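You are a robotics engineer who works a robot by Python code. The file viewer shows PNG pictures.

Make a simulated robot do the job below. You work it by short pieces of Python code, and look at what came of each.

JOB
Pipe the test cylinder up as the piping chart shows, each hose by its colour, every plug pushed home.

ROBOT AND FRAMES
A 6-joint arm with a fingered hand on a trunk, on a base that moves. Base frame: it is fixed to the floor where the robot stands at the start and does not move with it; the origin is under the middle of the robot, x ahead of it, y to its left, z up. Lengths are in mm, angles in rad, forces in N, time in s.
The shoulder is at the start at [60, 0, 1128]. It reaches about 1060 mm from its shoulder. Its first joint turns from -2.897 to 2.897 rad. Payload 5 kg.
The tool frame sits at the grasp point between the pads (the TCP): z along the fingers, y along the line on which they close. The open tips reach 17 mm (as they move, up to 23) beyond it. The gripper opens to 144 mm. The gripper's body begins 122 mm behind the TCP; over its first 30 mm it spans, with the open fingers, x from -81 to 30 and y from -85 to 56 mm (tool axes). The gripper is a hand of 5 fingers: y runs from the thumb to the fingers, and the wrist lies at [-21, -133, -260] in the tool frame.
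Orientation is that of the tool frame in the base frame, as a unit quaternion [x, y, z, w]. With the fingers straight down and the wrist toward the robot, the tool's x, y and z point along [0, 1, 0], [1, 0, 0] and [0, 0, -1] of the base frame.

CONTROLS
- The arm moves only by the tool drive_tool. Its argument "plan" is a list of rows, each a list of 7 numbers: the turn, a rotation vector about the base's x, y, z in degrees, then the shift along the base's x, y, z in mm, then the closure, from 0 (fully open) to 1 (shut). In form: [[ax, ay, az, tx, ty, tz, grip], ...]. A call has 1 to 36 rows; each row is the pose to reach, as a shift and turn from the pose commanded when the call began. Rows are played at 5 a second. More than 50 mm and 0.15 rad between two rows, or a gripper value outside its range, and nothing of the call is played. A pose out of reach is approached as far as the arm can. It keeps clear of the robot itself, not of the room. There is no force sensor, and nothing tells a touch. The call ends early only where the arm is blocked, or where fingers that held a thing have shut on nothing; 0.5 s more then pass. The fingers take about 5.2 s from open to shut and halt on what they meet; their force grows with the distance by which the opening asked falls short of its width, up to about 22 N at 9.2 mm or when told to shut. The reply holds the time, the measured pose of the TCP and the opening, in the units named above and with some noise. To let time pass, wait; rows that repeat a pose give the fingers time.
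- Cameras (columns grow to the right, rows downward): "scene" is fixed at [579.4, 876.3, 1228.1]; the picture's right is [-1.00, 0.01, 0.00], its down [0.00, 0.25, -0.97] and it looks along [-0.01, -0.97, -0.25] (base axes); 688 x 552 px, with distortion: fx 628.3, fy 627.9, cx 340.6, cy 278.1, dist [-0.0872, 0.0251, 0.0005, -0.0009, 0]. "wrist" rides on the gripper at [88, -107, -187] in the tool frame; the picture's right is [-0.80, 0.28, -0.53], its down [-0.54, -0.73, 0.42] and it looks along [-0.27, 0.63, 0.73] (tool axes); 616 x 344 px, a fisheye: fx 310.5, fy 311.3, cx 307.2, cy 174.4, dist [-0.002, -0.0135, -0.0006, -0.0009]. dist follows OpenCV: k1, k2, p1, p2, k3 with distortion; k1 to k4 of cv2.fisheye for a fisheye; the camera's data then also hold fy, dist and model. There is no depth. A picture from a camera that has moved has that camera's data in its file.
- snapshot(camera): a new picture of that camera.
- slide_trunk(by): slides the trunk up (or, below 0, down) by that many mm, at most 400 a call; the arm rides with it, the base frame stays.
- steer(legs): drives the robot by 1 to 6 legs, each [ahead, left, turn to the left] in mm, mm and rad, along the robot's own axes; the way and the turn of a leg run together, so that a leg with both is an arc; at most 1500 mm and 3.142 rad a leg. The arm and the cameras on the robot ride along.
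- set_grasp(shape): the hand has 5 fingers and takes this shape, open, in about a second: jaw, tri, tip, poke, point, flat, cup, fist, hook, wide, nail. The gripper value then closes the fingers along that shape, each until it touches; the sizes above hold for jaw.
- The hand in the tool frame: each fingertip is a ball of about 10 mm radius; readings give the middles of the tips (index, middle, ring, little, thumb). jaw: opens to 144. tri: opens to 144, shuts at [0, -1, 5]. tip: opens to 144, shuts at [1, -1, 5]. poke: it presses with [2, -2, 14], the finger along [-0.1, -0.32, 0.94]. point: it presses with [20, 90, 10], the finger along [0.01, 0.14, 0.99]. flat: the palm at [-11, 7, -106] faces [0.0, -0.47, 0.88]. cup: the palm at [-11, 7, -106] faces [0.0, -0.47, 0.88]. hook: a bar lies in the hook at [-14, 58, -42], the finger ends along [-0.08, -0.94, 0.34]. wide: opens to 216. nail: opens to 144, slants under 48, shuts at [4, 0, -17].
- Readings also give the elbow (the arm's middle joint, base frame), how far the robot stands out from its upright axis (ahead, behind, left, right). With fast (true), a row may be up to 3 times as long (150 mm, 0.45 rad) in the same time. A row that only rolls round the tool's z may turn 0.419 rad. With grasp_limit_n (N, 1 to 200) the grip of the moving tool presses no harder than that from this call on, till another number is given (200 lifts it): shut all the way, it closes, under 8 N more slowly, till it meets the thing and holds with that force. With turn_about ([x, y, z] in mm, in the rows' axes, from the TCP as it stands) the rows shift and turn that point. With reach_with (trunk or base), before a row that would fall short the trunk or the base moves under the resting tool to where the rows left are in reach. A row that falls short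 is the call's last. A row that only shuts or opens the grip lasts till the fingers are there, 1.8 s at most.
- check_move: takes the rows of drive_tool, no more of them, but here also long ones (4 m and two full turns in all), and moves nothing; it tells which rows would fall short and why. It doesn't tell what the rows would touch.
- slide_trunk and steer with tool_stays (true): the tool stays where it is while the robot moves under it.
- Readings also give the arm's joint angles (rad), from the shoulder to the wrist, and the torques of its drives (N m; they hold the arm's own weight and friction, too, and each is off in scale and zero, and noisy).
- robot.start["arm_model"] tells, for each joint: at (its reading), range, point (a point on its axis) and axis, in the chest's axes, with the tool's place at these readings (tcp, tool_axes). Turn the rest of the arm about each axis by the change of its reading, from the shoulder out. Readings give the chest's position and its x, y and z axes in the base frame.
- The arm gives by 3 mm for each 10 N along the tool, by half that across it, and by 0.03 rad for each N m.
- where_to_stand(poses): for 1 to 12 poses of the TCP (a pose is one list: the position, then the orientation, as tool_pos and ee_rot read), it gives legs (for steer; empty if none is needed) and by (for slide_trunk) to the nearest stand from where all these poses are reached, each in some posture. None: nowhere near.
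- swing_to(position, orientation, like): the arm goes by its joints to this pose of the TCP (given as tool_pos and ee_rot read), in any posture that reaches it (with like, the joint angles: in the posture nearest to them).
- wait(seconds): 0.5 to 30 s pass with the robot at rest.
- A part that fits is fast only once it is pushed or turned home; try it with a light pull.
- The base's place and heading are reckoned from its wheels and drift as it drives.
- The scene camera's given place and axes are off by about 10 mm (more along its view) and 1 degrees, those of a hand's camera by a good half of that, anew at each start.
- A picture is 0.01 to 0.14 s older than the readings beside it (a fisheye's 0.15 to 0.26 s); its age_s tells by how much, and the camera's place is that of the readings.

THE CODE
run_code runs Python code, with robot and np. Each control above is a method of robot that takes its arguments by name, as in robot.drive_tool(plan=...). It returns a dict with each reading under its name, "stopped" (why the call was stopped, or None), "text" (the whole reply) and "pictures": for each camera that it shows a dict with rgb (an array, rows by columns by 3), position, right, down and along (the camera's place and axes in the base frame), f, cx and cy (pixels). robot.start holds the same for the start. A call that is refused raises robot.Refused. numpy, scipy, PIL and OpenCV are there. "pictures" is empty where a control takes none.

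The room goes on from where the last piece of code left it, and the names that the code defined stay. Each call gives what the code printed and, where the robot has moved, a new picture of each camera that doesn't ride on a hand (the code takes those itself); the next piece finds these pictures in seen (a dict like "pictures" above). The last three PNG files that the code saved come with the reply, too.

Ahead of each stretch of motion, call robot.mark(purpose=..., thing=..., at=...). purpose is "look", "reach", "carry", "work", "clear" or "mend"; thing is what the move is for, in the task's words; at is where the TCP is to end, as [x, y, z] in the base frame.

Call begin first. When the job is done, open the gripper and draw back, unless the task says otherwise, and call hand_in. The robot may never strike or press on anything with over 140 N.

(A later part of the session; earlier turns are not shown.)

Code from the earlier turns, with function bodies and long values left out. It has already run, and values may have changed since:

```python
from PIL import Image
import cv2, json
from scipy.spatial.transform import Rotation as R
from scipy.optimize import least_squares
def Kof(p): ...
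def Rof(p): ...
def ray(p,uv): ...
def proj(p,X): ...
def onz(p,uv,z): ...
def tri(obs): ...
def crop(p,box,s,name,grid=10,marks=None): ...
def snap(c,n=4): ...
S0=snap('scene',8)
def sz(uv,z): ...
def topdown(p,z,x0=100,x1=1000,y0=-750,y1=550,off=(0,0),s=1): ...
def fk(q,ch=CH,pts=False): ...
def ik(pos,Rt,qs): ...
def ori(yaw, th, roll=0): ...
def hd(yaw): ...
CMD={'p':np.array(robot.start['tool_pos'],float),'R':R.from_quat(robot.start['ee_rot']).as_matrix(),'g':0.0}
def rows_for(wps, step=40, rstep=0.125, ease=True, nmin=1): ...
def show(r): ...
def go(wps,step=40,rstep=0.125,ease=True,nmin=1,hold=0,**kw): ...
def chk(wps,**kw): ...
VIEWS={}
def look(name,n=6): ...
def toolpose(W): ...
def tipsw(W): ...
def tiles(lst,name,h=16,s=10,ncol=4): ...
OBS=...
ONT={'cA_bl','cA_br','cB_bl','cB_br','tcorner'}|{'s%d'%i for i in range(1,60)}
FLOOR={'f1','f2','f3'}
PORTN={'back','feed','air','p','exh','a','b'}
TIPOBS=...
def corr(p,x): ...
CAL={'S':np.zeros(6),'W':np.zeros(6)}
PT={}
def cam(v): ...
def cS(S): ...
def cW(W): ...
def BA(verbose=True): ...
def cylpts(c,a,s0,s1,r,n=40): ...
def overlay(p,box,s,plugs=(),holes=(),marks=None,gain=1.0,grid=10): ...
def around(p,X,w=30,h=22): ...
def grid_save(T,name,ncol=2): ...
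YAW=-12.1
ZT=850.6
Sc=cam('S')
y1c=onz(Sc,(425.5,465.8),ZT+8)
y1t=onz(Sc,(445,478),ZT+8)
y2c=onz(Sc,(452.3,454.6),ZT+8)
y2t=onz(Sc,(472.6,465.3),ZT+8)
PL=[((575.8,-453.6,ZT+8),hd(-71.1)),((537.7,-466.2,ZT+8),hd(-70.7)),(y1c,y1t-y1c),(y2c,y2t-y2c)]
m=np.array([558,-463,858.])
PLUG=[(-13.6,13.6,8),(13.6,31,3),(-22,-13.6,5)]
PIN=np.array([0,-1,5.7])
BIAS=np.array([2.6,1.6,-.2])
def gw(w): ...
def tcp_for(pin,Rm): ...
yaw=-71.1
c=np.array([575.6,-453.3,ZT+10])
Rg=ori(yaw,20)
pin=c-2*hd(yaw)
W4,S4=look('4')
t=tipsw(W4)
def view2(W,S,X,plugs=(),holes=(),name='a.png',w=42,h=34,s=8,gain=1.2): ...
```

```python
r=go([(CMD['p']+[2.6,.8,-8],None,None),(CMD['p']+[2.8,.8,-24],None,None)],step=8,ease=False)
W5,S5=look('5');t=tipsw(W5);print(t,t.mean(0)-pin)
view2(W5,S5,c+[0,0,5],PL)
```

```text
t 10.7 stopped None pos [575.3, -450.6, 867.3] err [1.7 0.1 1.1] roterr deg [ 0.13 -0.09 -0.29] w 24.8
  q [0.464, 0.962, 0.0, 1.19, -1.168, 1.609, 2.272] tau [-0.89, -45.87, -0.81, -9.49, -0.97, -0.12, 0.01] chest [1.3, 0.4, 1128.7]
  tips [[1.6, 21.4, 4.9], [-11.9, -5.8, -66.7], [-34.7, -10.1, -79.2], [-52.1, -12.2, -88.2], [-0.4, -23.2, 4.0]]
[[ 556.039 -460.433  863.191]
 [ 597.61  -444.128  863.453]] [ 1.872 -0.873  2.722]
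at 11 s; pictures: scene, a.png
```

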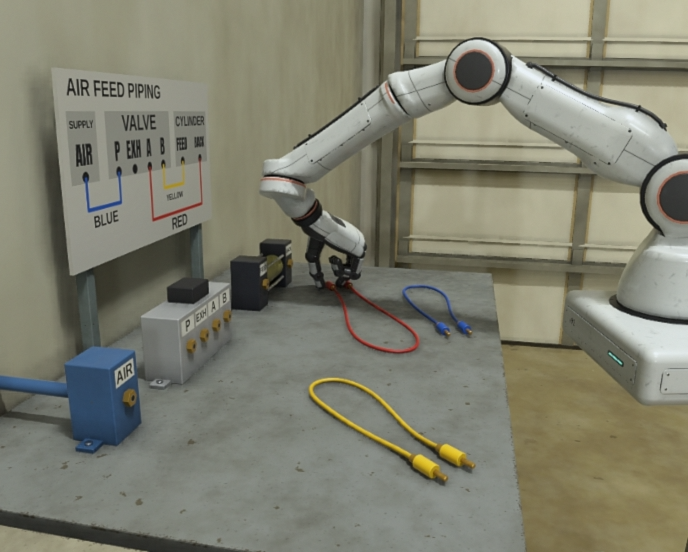

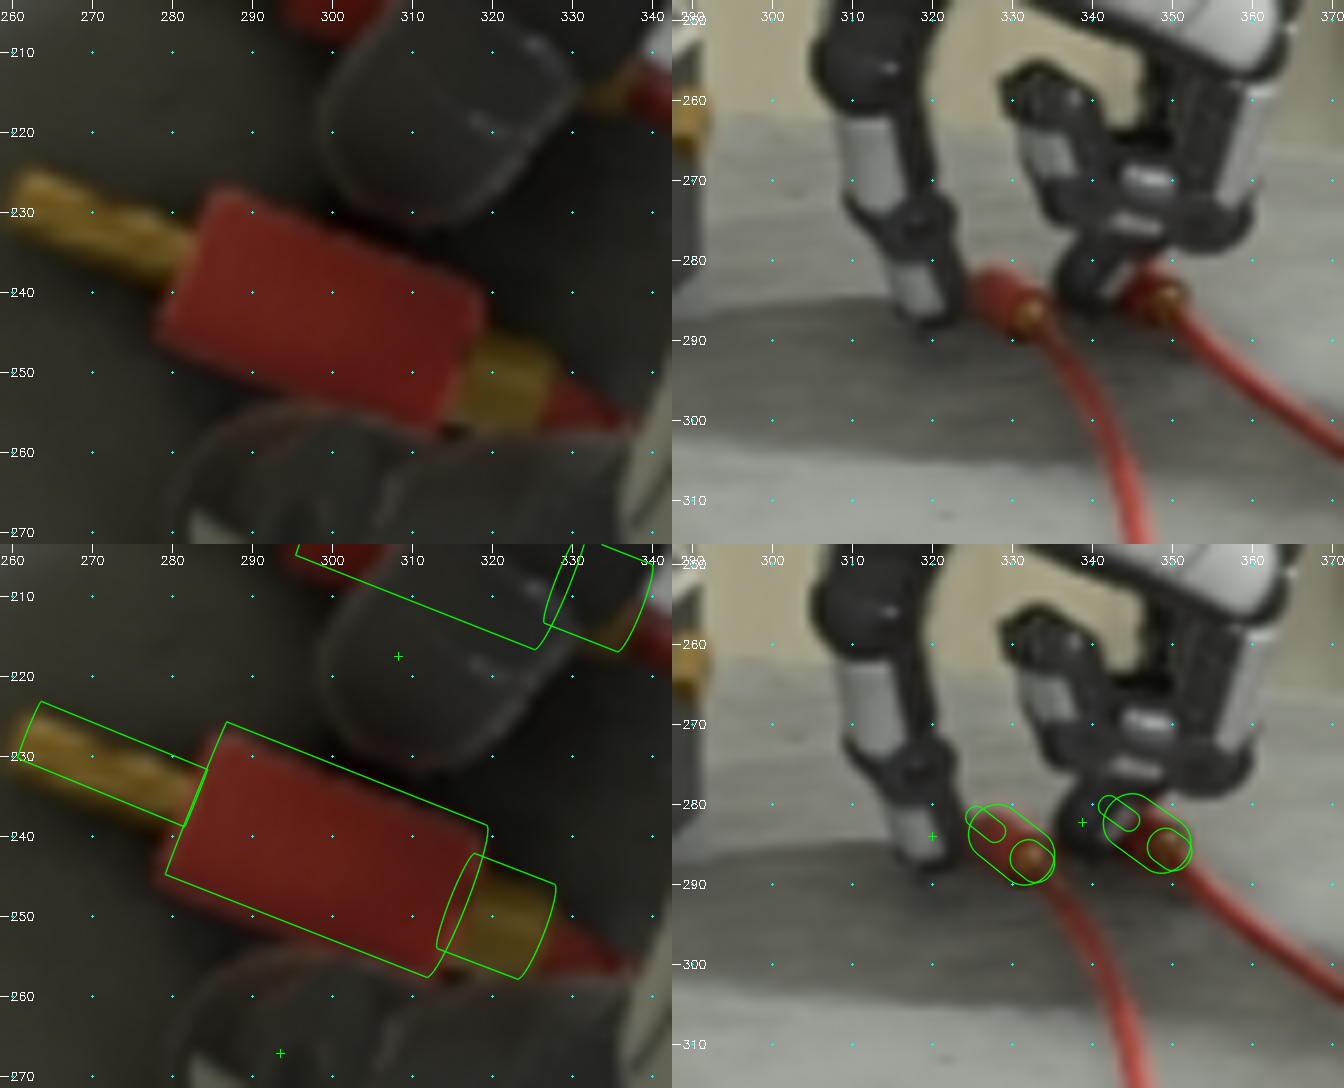

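```python
r=go([(CMD['p'],None,1.0)])
W6,S6=look('6');t=tipsw(W6);print(t,t.mean(0)-pin)
view2(W6,S6,c+[0,0,5],PL)
```

```text
t 12.2 stopped None pos [575.7, -450.5, 867.0] err [2.1 0.2 0.8] roterr deg [ 0.13 -0.09 -0.29] w 9.8
  q [0.464, 0.962, 0.0, 1.189, -1.168, 1.611, 2.272] tau [-0.36, -45.19, -0.93, -10.0, -1.14, 0.24, -0.08] chest [1.5, 0.3, 1128.5]
  tips [[1.5, 12.8, 5.1], [-11.7, -6.4, -73.7], [-34.6, -10.0, -84.7], [-50.6, -10.1, -94.9], [1.3, -14.5, 4.0]]
[[ 564.582 -457.564  862.688]
 [ 590.273 -448.32   863.713]] [ 2.475 -1.534  2.6  ]
at 12 s; pictures: scene, a.png
```

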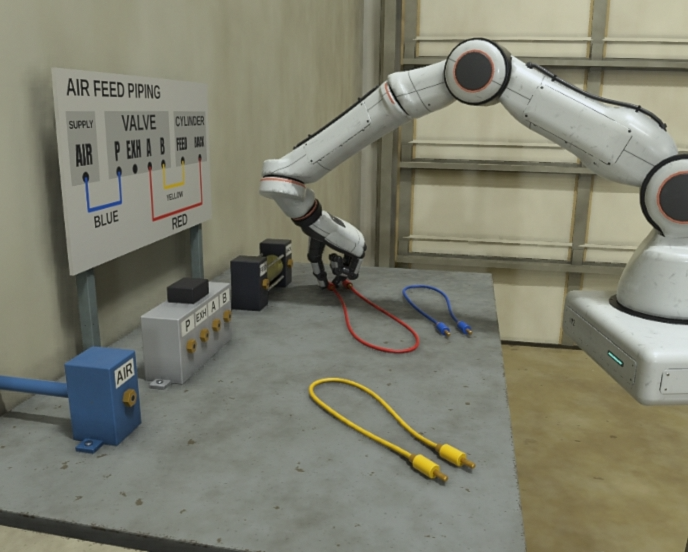

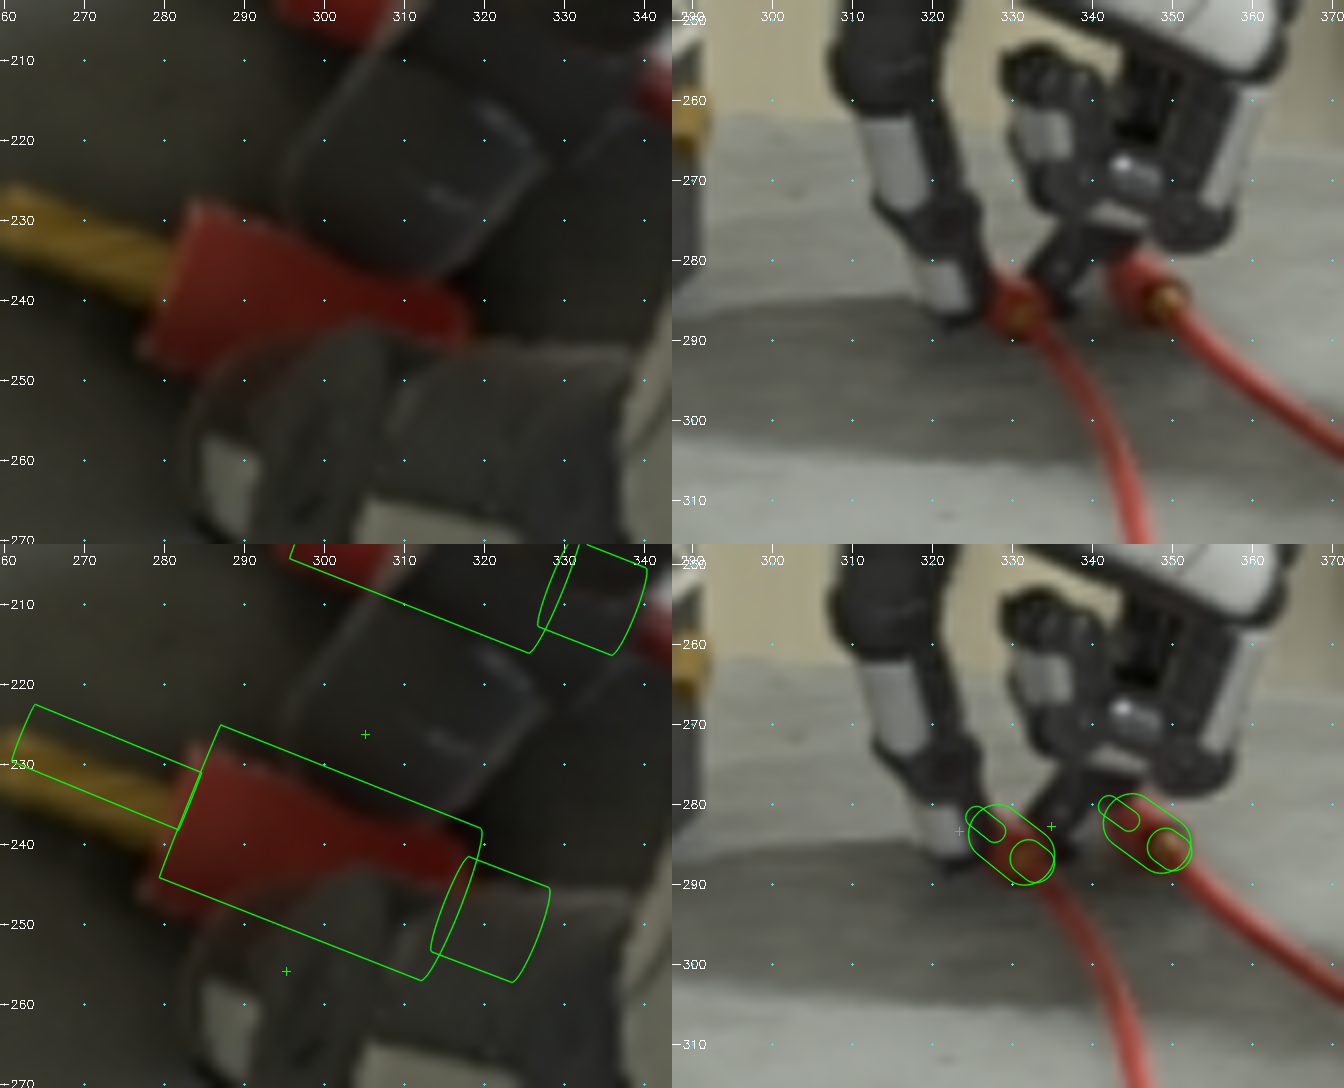

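```python
Sc=cam('S')
for k,uv in [('AIR',(132.6,397.6)),('P',(193.8,345.7)),('EXH',(206.9,335)),('A',(218.8,325)),('B',(229.3,316))]: print(k,onz(Sc,uv,900.5))
PA=onz(Sc,(218.8,325),900.5)
robot.mark(purpose='carry',thing='first plug of the red hose to valve port A',at=[float(v) for v in PA-17*hd(YAW)+[0,0,8]])
r=go([(CMD['p']+[0,0,42],None,None)],step=12)
W7,S7=look('7');t=tipsw(W7);print(t)
view2(W7,S7,t.mean(0),[(t.mean(0)+[0,0,-4],hd(-71.1))])
```

```text
AIR [814.649 204.692 900.5  ]
P [776.373  30.619 900.5  ]
EXH [765.621 -15.068 900.5  ]
A [755.179 -61.815 900.5  ]
B [ 745.284 -107.723  900.5  ]
t 13.8 stopped None pos [574.5, -449.4, 909.6] err [0.9 1.3 1.4] roterr deg [ 0.09  0.08 -0.23] w 7.6
  q [0.464, 0.899, 0.0, 1.194, -1.187, 1.67, 2.208] tau [-0.48, -48.04, -0.53, -11.38, -1.46, -0.06, 0.04] chest [1.5, 0.2, 1128.5]
  tips [[1.4, 14.5, 5.9], [-12.3, -3.2, -84.5], [-35.7, -6.0, -93.2], [-52.4, -7.9, -101.6], [1.3, -14.5, 4.0]]
[[ 561.823 -457.192  904.541]
 [ 589.061 -447.206  906.268]]
at 14 s; pictures: scene, a.png
```

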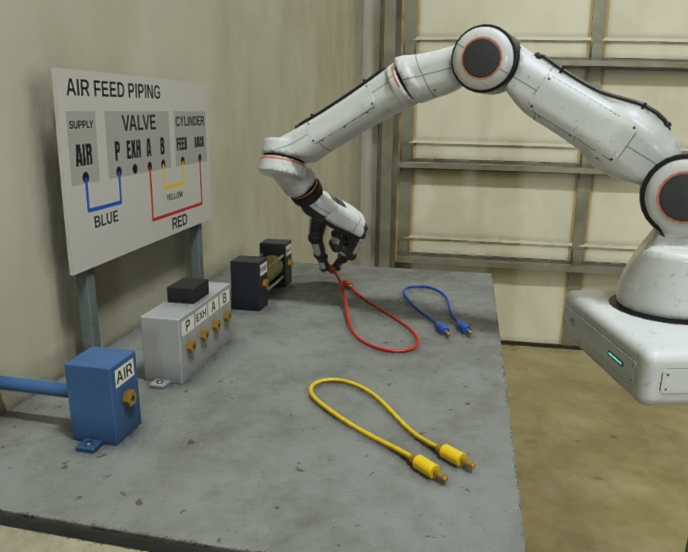

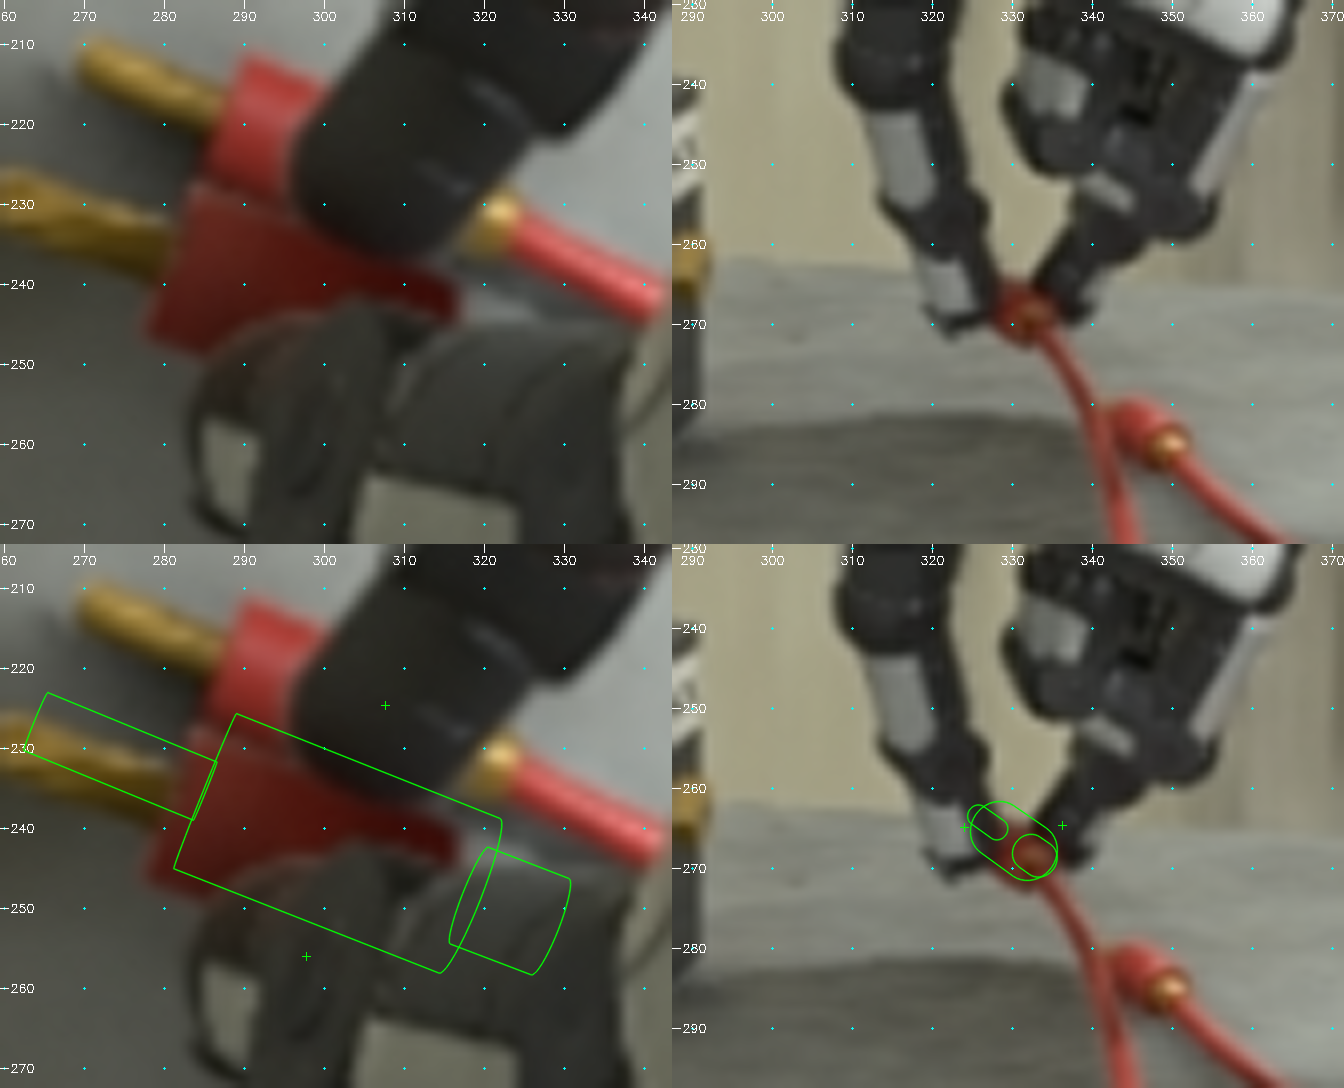

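```python
N=hd(YAW);LF=hd(YAW+90);UP=np.array([0,0,1.]);RI=ori(YAW,20);BIAS=np.array([1.5,.7,0])
wp=[((605,-340,940),ori(-48,20),None),(PA-115*N-15*LF+[0,0,30],RI,None)]
chk(wp)
r=go(wp,step=30)
W8,S8=look('8');t=tipsw(W8);print(t)
view2(W8,S8,t.mean(0)+10*N,[(t.mean(0)+[0,0,-6]+2*N,N)])
crop(W8,(0,0,616,344),2,'b.png',0)
```

```text
13 every row is in reach
fingertips at the last pose, as now bent (base frame): [[641.0, -66.0, 925.0], [602.0, -40.0, 1005.0], [579.0, -32.0, 1006.0], [561.0, -26.0, 1008.0], [646.0, -37.0, 927.0]]
t 18.3 stopped None pos [641.6, -52.4, 930.0] err [ 2.  -0.  -0.5] roterr deg [0.41 0.27 0.04] w 7.4
  q [-0.194, 0.457, 0.0, 1.887, -1.211, 1.18, 2.347] tau [-0.02, -36.62, -0.48, -9.89, -1.12, 0.15, 0.1] chest [1.5, 0.5, 1128.3]
  tips [[1.6, 13.8, 6.7], [-12.5, -3.0, -83.5], [-35.7, -6.0, -93.2], [-52.6, -7.1, -99.5], [1.3, -14.5, 4.0]]
[[642.401 -66.647 924.146]
 [647.145 -38.737 926.756]]
at 19 s; pictures: scene, a.png, b.png
```

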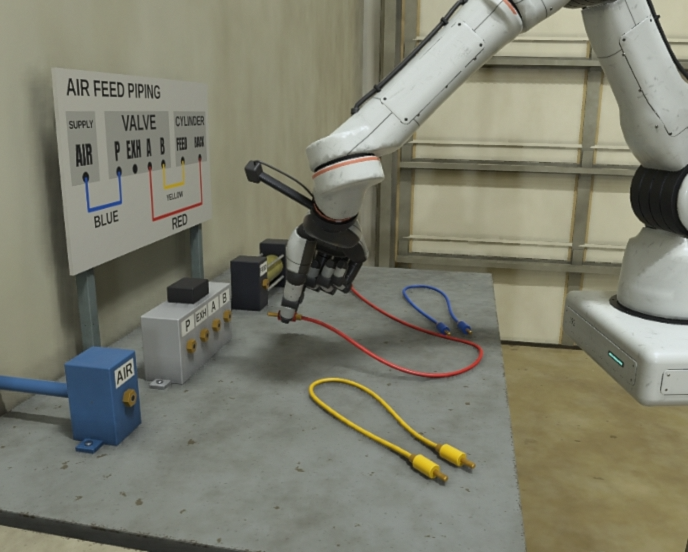

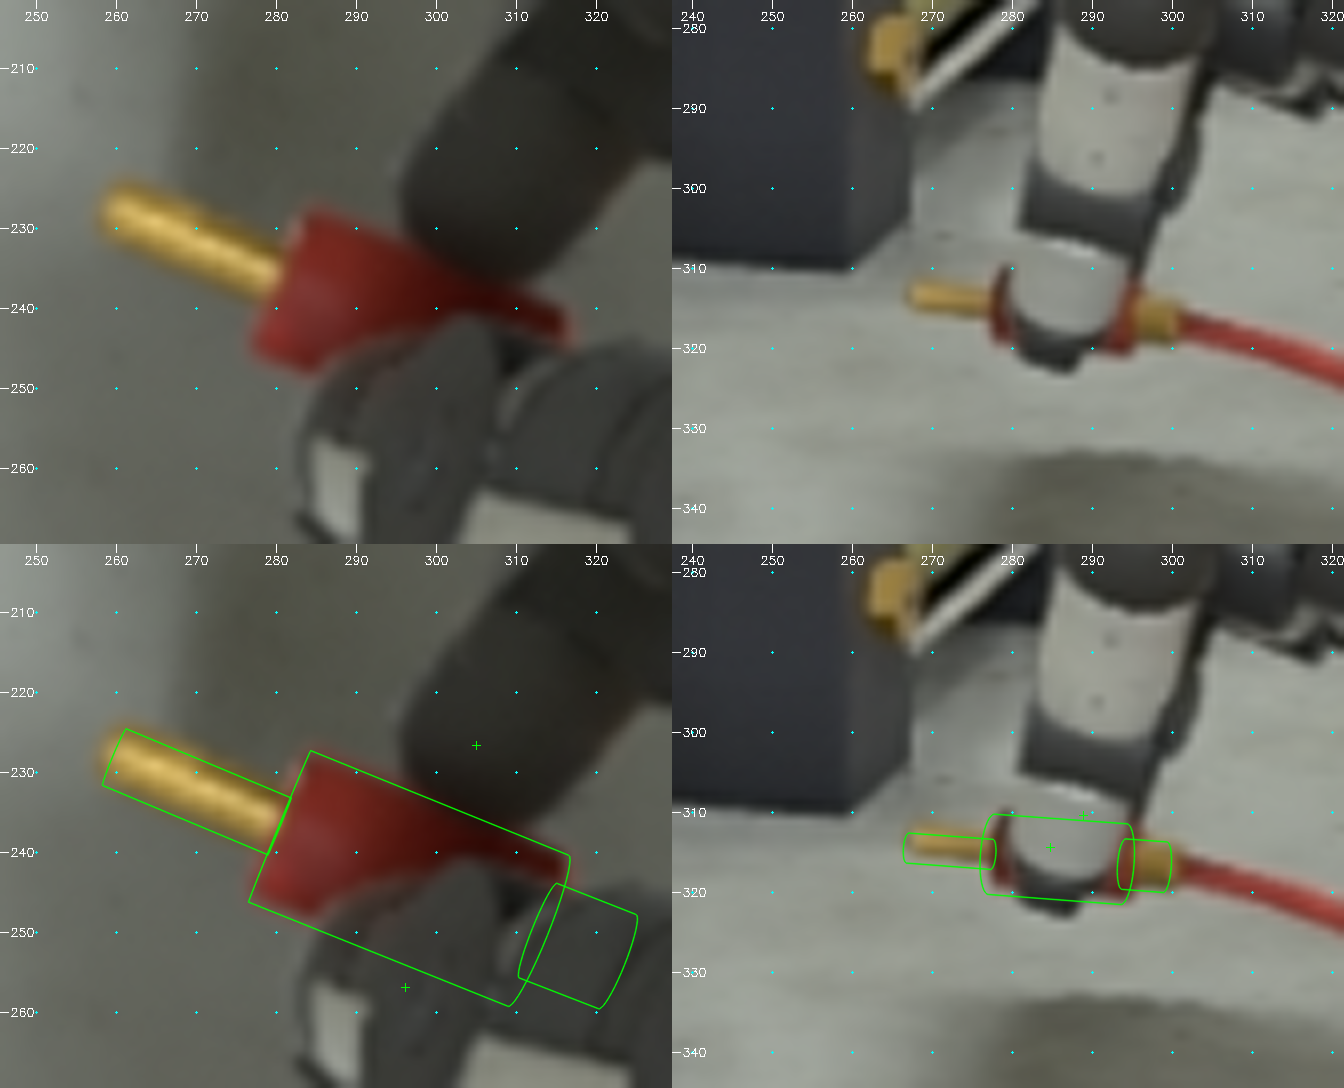

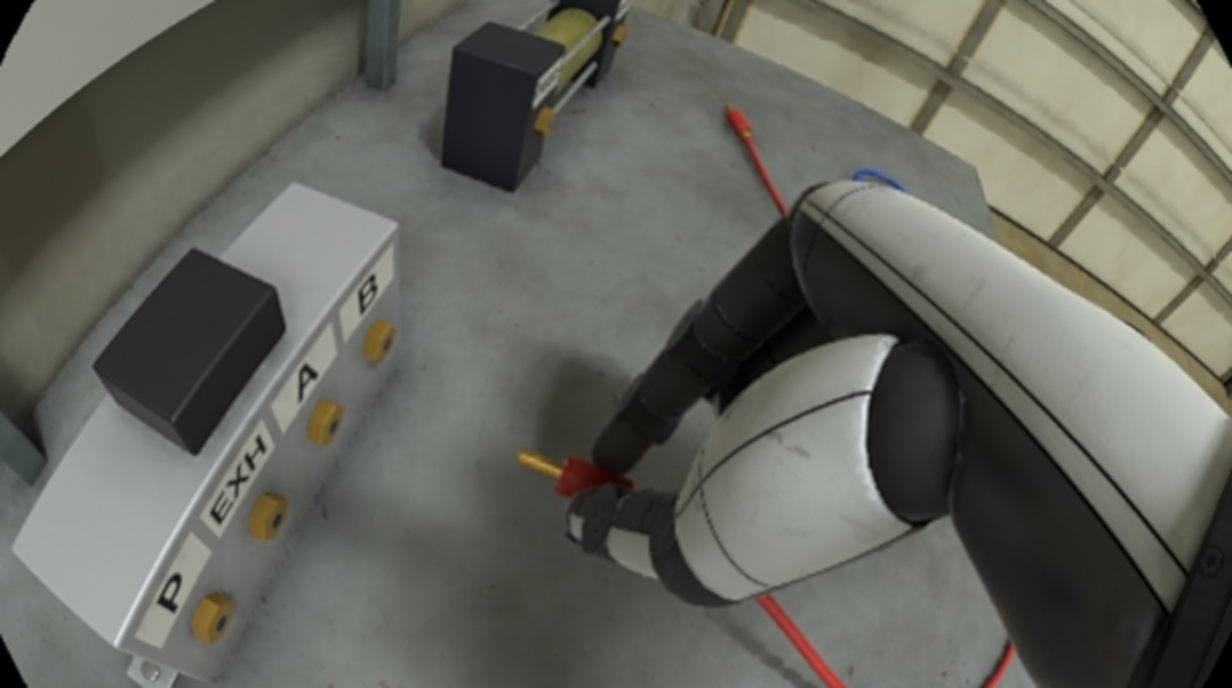

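```python
tiles([(W8,(108,309)),(W8,(135,258)),(W8,(163,211)),(W8,(190,171)),(S0,(192,346)),(S0,(205,335)),(S0,(217,325)),(S0,(228,316)),(W8,(256,95)),(W8,(272,60)),(W8,(199,112)),(W8,(58,323))],'a.png')
tiles([(W8,(147,92)),(W8,(7,274)),(W8,(97,125)),(W8,(47,184)),(S0,(229,283)),(S0,(141,316)),(S0,(179,319)),(S0,(167,287)),(W8,(227,24)),(W8,(244,11)),(W8,(487,83)),(S0,(130,398))],'b.png')
```

```text
at 19 s; pictures: a.png, b.png
```

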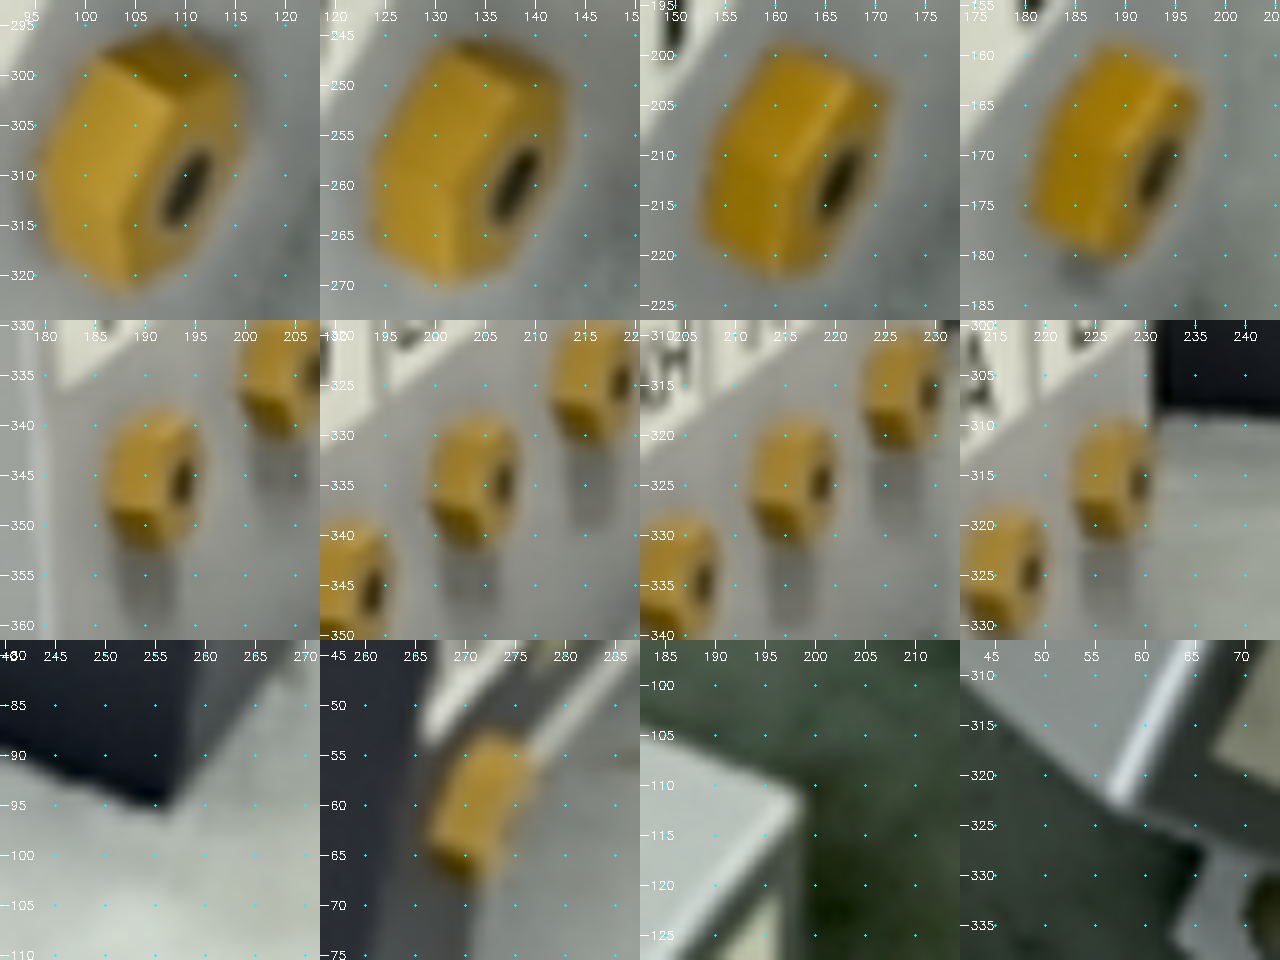

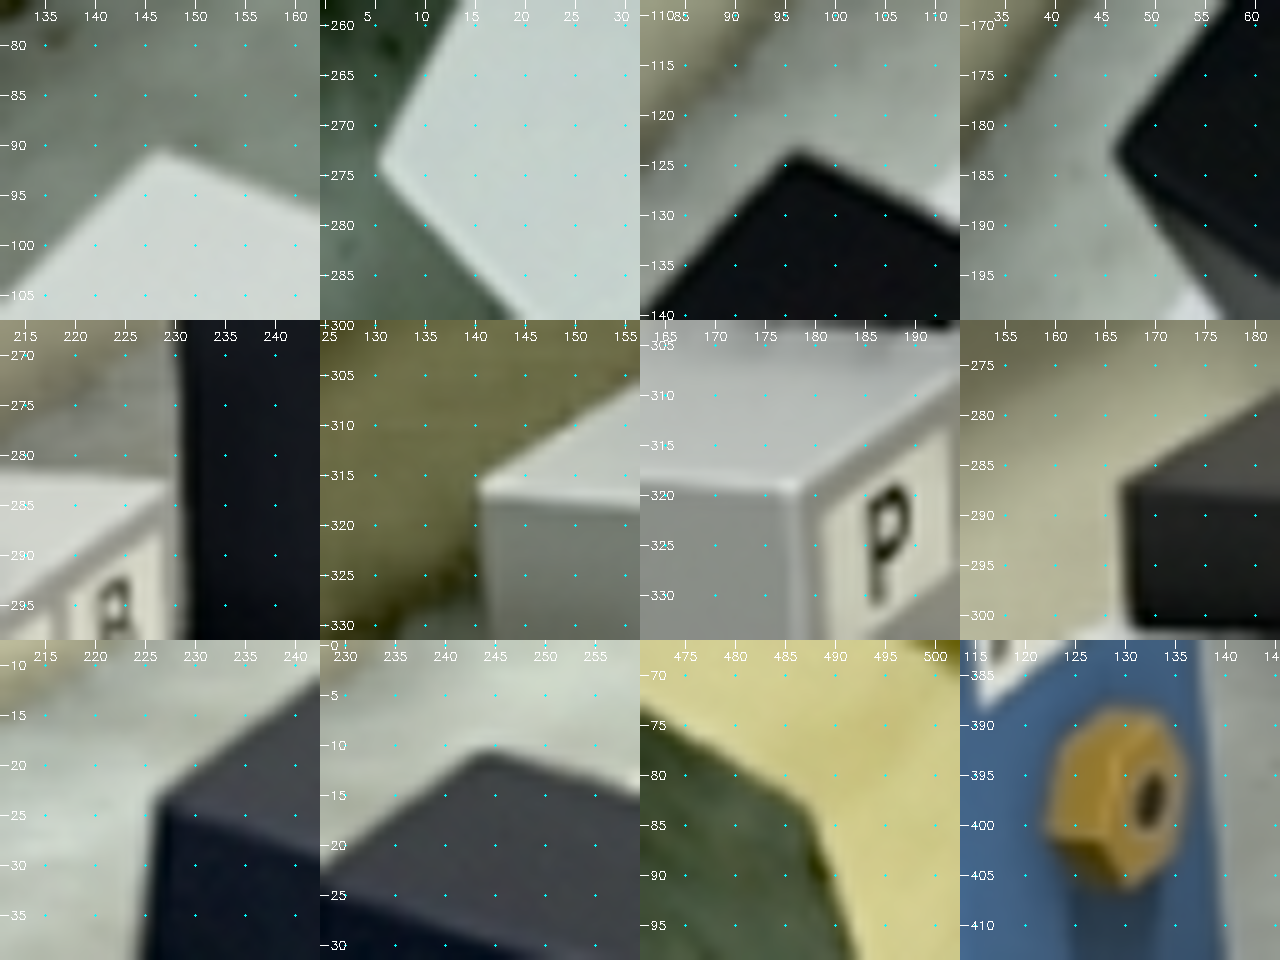

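```python
def hole(p,uv,rad=3.5):
    g=p['rgb'][...,0]*.6+p['rgb'][...,1]*.4;u=np.array(uv,float)
    for i in range(4):
        xs=np.arange(-rad-1,rad+1.01,.2);X,Y=np.meshgrid(xs,xs)
        v=cv2.remap(g.astype(np.float32),(u[0]+X).astype(np.float32),(u[1]+Y).astype(np.float32),cv2.INTER_CUBIC)
        m=np.hypot(X,Y)<=rad+1;lo=v[np.hypot(X,Y)<2].min();hi=np.percentile(v[m],70)
        w=np.clip(lo+.55*(hi-lo)-v,0,None)*m;u=u+[(w*X).sum()/w.sum(),(w*Y).sum()/w.sum()]
    return tuple(np.round(u,2))
for n,a,b in(('p',(193.7,345.7),(110.2,311.3)),('exh',(206.8,335),(138.1,260)),('a',(218.6,325),(166.5,212.7)),('b',(229.3,316),(193.3,172))):
    OBS[n]={'S':hole(S0,a,2.5),'8':hole(W8,b)};print(n,OBS[n])
OBS['cA_bl']['8']=(256.2,96.2);OBS['cA_trl']['8']=(225.8,23);OBS['cA_trr']['8']=(243.6,10);OBS['tcorner']['8']=(487.4,83.2)
OBS['v_tfr']={'S':(229.2,282.5),'8':(199,110.9)};OBS['v_trl']={'S':(140,316),'8':(5,273.9)};OBS['v_tfl']={'S':(178,319.5),'8':(57.3,323.4)};OBS['k_trl']={'S':(166.3,286.6),'8':(45.6,182.9)}
OBS['lab_p']={'S':(181,336.8),'8':(66.5,318.3)}
BA(False)
for a,b in(('p','exh'),('exh','a'),('a','b'),('p','b'),('p','back'),('feed','back'),('v_tfl','v_tfr')):
    d=PT[a]-PT[b];print(a,b,np.linalg.norm(d),np.degrees(np.arctan2(d[0],d[1])))
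def axis(yaw,pit): return hd(yaw)*np.cos(np.radians(pit))+UP*np.sin(np.radians(pit))
def fitplug(obs,c0,yaw0,pit0=0,sp=5):
    def f(x): return np.concatenate([(proj(p,x[:3]+s*axis(x[3],x[4]))-u)/.3 for p,s,u in obs]+[(x[:3]-c0)/10,[(x[3]-yaw0)/10,(x[4]-pit0)/sp]])
    r=least_squares(f,np.r_[c0,yaw0,pit0]);print('plug',r.x,'res',np.round(r.fun[:-5]*.3,1));return r.x[:3],axis(*r.x[3:])
Wc,Sc=cam('8'),cS(S8)
pc,pa=fitplug([(Wc,31,(258.4,227.2)),(Wc,13.6,(279.8,236.3)),(Sc,31,(267.5,313.2)),(Sc,-22,(300.3,316.7))],t.mean(0),YAW)
grid_save([overlay(p,around(p,pc+8*N,34,20),10,pl) for pl in((),[(pc,pa)]) for p in(Wc,Sc)],'a.png')
```

```text
p {'S': (np.float64(193.81), np.float64(345.89)), '8': (np.float64(110.24), np.float64(311.43))}
exh {'S': (np.float64(206.9), np.float64(334.91)), '8': (np.float64(138.15), np.float64(259.82))}
a {'S': (np.float64(218.67), np.float64(324.87)), '8': (np.float64(166.39), np.float64(212.91))}
b {'S': (np.float64(229.47), np.float64(315.88)), '8': (np.float64(193.2), np.float64(171.89))}
0 [ 0.019 -0.033 -0.02   0.101 -0.372  0.261]
2 [ 0.105  0.031 -0.094  0.385  0.041 -0.117]
3 [-0.063 -0.023  0.017 -0.683  0.306 -0.065]
8 [-0.085  0.06   0.076  0.16   0.196 -0.083]
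S [ -0.201   0.792  -0.409  -6.71   -1.689 -17.781] [0.084 0.143 0.091 3.302 1.926 2.718] 
W [ 0.145  0.786 -0.685 -4.026  1.768 -0.799] [0.094 0.103 0.127 0.742 0.724 1.127] 
zt,zp [850.861 900.778] [0.829 0.952] cost 74.4469091855785 118
back [ 663.3 -489.2  900.8] [1.  1.1 1. ] {'S': [0.3, -0.0], '0': [-0.2, 0.2], '2': [-0.3, -0.1]}
feed [ 701.9 -313.3  900.8] [0.9 1.2 1. ] {'S': [-0.0, -0.1], '0': [-0.1, 0.2], '2': [-0.1, -0.0]}
cA_br [ 705.5 -340.7  850.8] [1.  1.2 0.9] {'S': [-0.1, -1.0], '0': [-0.3, 0.8], '2': [-0.3, 0.1]}
p [778.   31.  900.8] [1.1 1.2 1. ] {'S': [0.1, 0.1], '8': [-0.1, -0.0]}
exh [767.5 -16.2 900.8] [1.1 1.1 1. ] {'S': [0.1, 0.0], '8': [-0.0, -0.0]}
a [757.1 -62.7 900.8] [1.  1.1 1. ] {'S': [0.0, 0.1], '8': [-0.0, -0.0]}
b [ 746.6 -109.5  900.8] [0.9 1.1 1. ] {'S': [0.1, -0.1], '8': [-0.0, 0.0]}
lab_p [801.6  49.9 922.6] [1.3 1.3 1.3] {'S': [-7.0, -0.5], '8': [0.6, 0.1]}
p exh 48.294950519905825 12.570295349592493
exh a 47.67504442029433 12.618800900881418
a b 47.9440808859481 12.61056368197334
p b 143.91406121705154 12.599779140301598
p back 532.726735632151 12.43392408708803
feed back 180.1456809815298 12.365745314717923
v_tfl v_tfr 198.32000994444422 12.753522119636193
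plug [647.624 -52.337 921.126 -10.982   2.504] res [ 0.3  0.2 -0.1 -0.2 -0.  -0.  -0.4 -0. ]
at 19 s; pictures: a.png
```

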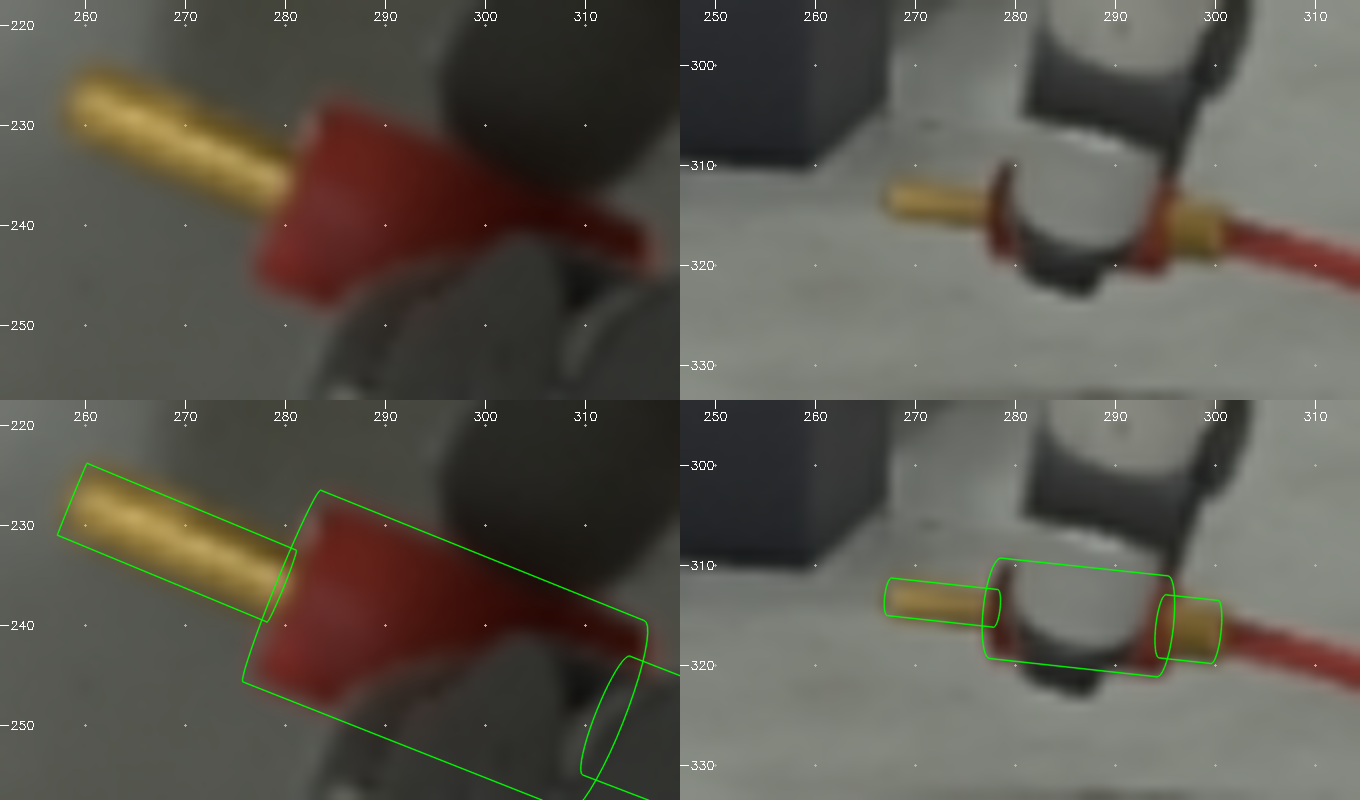

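```python
del OBS['lab_p'];BA(False)
YAW=-12.5;N=hd(YAW);LF=hd(YAW+90);RI=ori(YAW,20);FR=np.array([N,LF,UP])
Wc,Sc=cam('8'),cS(S8)
pc,pa=fitplug([(Wc,31,(258.4,227.2)),(Wc,13.6,(279.8,236.3)),(Sc,31,(267.5,313.2)),(Sc,-22,(300.3,316.7))],t.mean(0),YAW)
def plug_to(W,pc,pa,tip,rot=True):
    p,Rm=toolpose(W);v=np.cross(pa,N);dR=R.from_rotvec(v/np.linalg.norm(v)*np.arcsin(np.linalg.norm(v))).as_matrix() if rot else np.eye(3)
    return CMD['p']+(tip-dR@(pc+31*pa-p))-p, dR@CMD['R']
p1,R1=plug_to(W8,pc,pa,PT['a']-6*N)
r=go([(p1-22*N,R1,None),(p1,R1,None)],step=14)
W9,S9=look('9')
def portview(W,S,port,plugs=(),name='a.png',back=12,gain=1.15):
    grid_save([overlay(p,around(p,PT[port]-back*N,34,20),10,pl,ho,gain=gain) for pl,ho in(((),()),(plugs,[PT[port]])) for p in(cW(W),cS(S))],name)
portview(W9,S9,'a',[(PT['a']-37*N,N)],back=20)
```

```text
0 [ 0.022 -0.034 -0.025  0.091 -0.367  0.247]
2 [ 0.11   0.03  -0.098  0.396  0.036 -0.104]
3 [-0.06  -0.022  0.018 -0.663  0.325 -0.06 ]
8 [-0.097  0.063  0.084  0.155  0.176 -0.09 ]
S [ -0.19    0.758  -0.413  -5.921  -1.436 -17.904] [0.084 0.143 0.091 3.304 1.918 2.719] 
W [ 0.139  0.787 -0.688 -4.028  1.734 -0.894] [0.094 0.103 0.128 0.743 0.725 1.13 ] 
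zt,zp [850.853 900.74 ] [0.83  0.953] cost 40.92734204214514 117
back [ 663.4 -489.2  900.7] [1.  1.1 1. ] {'S': [0.3, -0.0], '0': [-0.2, 0.2], '2': [-0.3, -0.1]}
feed [ 701.9 -313.2  900.7] [0.9 1.2 1. ] {'S': [-0.0, -0.1], '0': [-0.1, 0.2], '2': [-0.0, -0.0]}
cA_br [ 705.5 -340.6  850.8] [1.  1.2 0.9] {'S': [-0.1, -1.0], '0': [-0.3, 0.8], '2': [-0.3, 0.1]}
p [778.   31.  900.7] [1.1 1.2 1. ] {'S': [-0.0, 0.0], '8': [0.0, -0.0]}
exh [767.5 -16.1 900.7] [1.1 1.1 1. ] {'S': [-0.1, -0.0], '8': [0.0, 0.0]}
a [757.1 -62.7 900.7] [1.  1.1 1. ] {'S': [-0.1, 0.1], '8': [0.0, -0.0]}
b [ 746.6 -109.5  900.7] [0.9 1.1 1. ] {'S': [-0.0, -0.1], '8': [0.0, 0.0]}
plug [647.572 -52.411 920.99  -10.862   2.525] res [ 0.4  0.3 -0.1 -0.2 -0.1  0.  -0.4  0. ]
t 20.6 stopped None pos [715.3, -53.8, 910.2] err [ 1.9  0.7 -0.3] roterr deg [-0.11 -0.13  0.12] w 8.6
  q [-0.166, 0.677, 0.0, 1.569, -1.18, 1.279, 2.192] tau [-0.43, -43.83, -1.07, -10.74, -1.39, -0.1, 0.14] chest [1.9, 0.5, 1128.3]
  tips [[1.0, 14.3, 5.2], [-12.5, -3.0, -83.5], [-35.7, -6.0, -93.2], [-52.6, -7.1, -99.5], [1.3, -14.5, 4.0]]
at 21 s; pictures: scene, a.png
```

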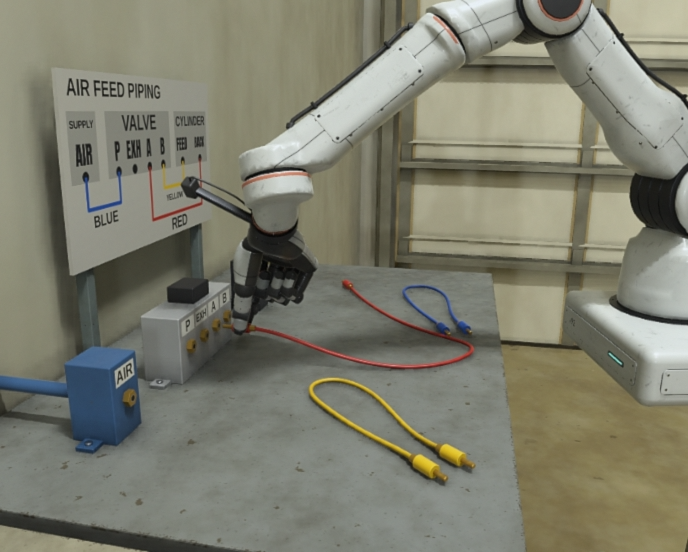

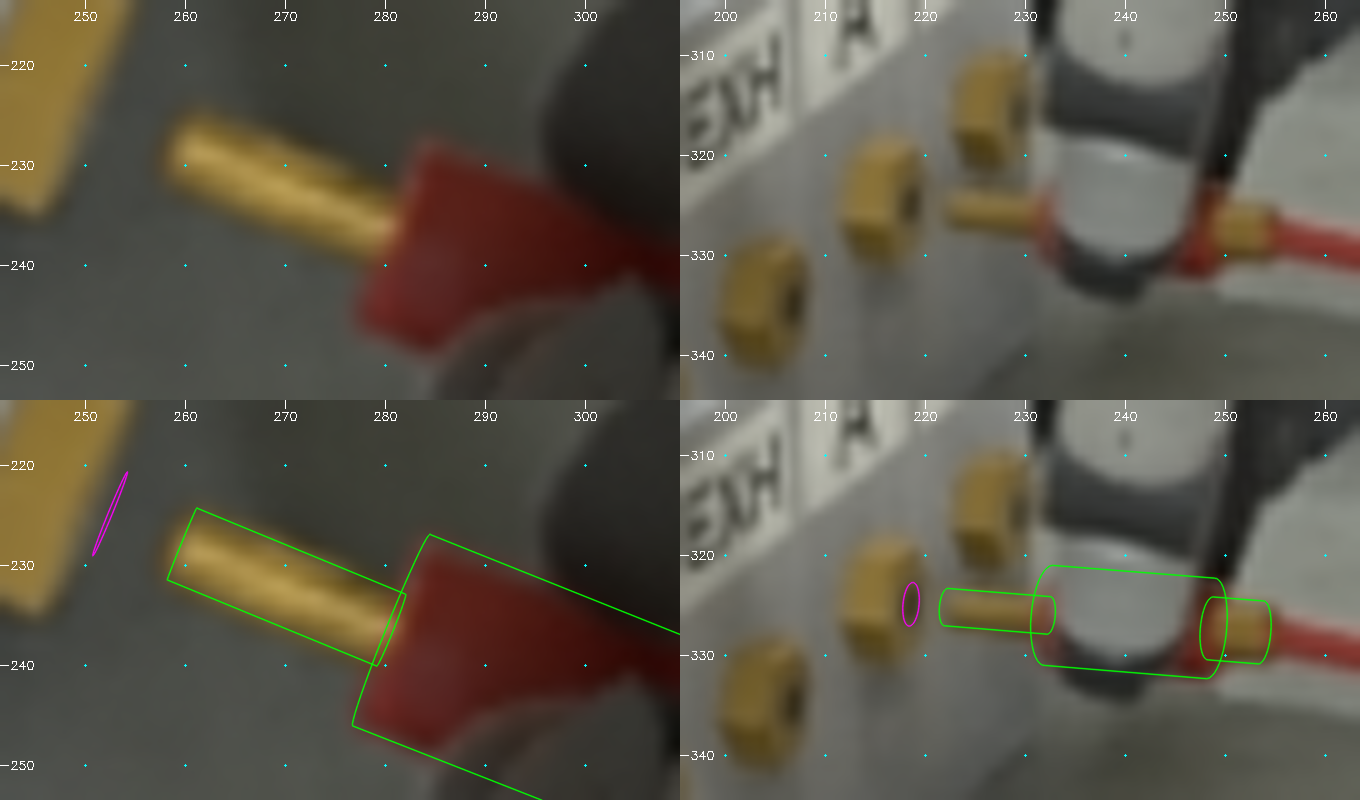

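```python
def overlay(p,box,s,plugs=(),holes=(),marks=None,gain=1.0,grid=10):
    x0,y0,x1,y1=[int(v) for v in box];x0=max(x0,0);y0=max(y0,0)
    a=crop(255*np.clip(p['rgb']*gain/255,0,1)**.85,(x0,y0,x1,y1),s,None,grid,marks)
    def dr(P,col):
        uv=(proj(p,P)-[x0,y0]+.5)*s-.5;h=cv2.convexHull((uv*16).astype(np.int32));cv2.polylines(a,[h],True,col,1,cv2.LINE_AA,4)
    for c,ax in plugs:
        for s0,s1,r in PLUG: dr(cylpts(np.array(c,float),ax,s0,s1,r),(0,255,0))
    for c in holes:
        dr(cylpts(np.array(c,float),N,0,0,3.5),(255,0,255));dr(cylpts(np.array(c,float),N,1,9,10.3),(255,0,255))
    return a
def rect(p,X,ax=None,a0=-66,a1=14,h=20,s=16,gain=1.2,lines=True):
    # picture laid on the plane through X that holds the axis and faces the camera; mm scale
    ax=N if ax is None else ax
    d=X-p['position'];v=np.cross(d,ax);v/=np.linalg.norm(v)
    if v@(UP-LF)<0: v=-v
    A,B=np.meshgrid(np.arange(a1,a0,-1/s),np.arange(h,-h,-1/s))
    uv=proj(p,X+A.reshape(-1,1)*ax+B.reshape(-1,1)*v).reshape(*A.shape,2).astype(np.float32)
    im=cv2.remap(p['rgb'].astype(np.float32),uv[...,0],uv[...,1],cv2.INTER_CUBIC)
    im=np.ascontiguousarray((255*np.clip(im*gain/255,0,1)**.85).astype(np.uint8))
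    for b in(-10,-8,-3,0,3,8,10):
        for x in range(0,im.shape[1],16): cv2.line(im,(x,int((h-b)*s)),(x+(5 if b==0 else 2),int((h-b)*s)),(0,255,0) if b==0 else (0,255,255),1)
    for a in range(-(-a0//5)*5,a1,5):
        x=int((a1-a)*s);cv2.line(im,(x,0),(x,12),(255,255,255),1);cv2.putText(im,str(a),(x-10,26),0,.45,(255,255,255),1)
        for y in range(0,im.shape[0],16): im[y:y+2,min(x,im.shape[1]-1)]=255
    return im,v
def rectview(W,S,port,name='a.png',**kw):
    X=PT[port] if isinstance(port,str) else port
    o=[rect(p,X,**kw) for p in(cW(W),cS(S))];print('up dirs (N,LF,UP):',[np.round(FR@v,2) for _,v in o])
    Image.fromarray(np.vstack([i for i,_ in o])).save(name);return np.array([(FR@v)[1:] for _,v in o])
M=rectview(W9,S9,'a');crop(W9,(0,0,616,344),2,'b.png',0)
```

```text
up dirs (N,LF,UP): [array([ 0.  , -0.89,  0.45]), array([ 0.  , -0.35,  0.94])]
at 21 s; pictures: a.png, b.png
```

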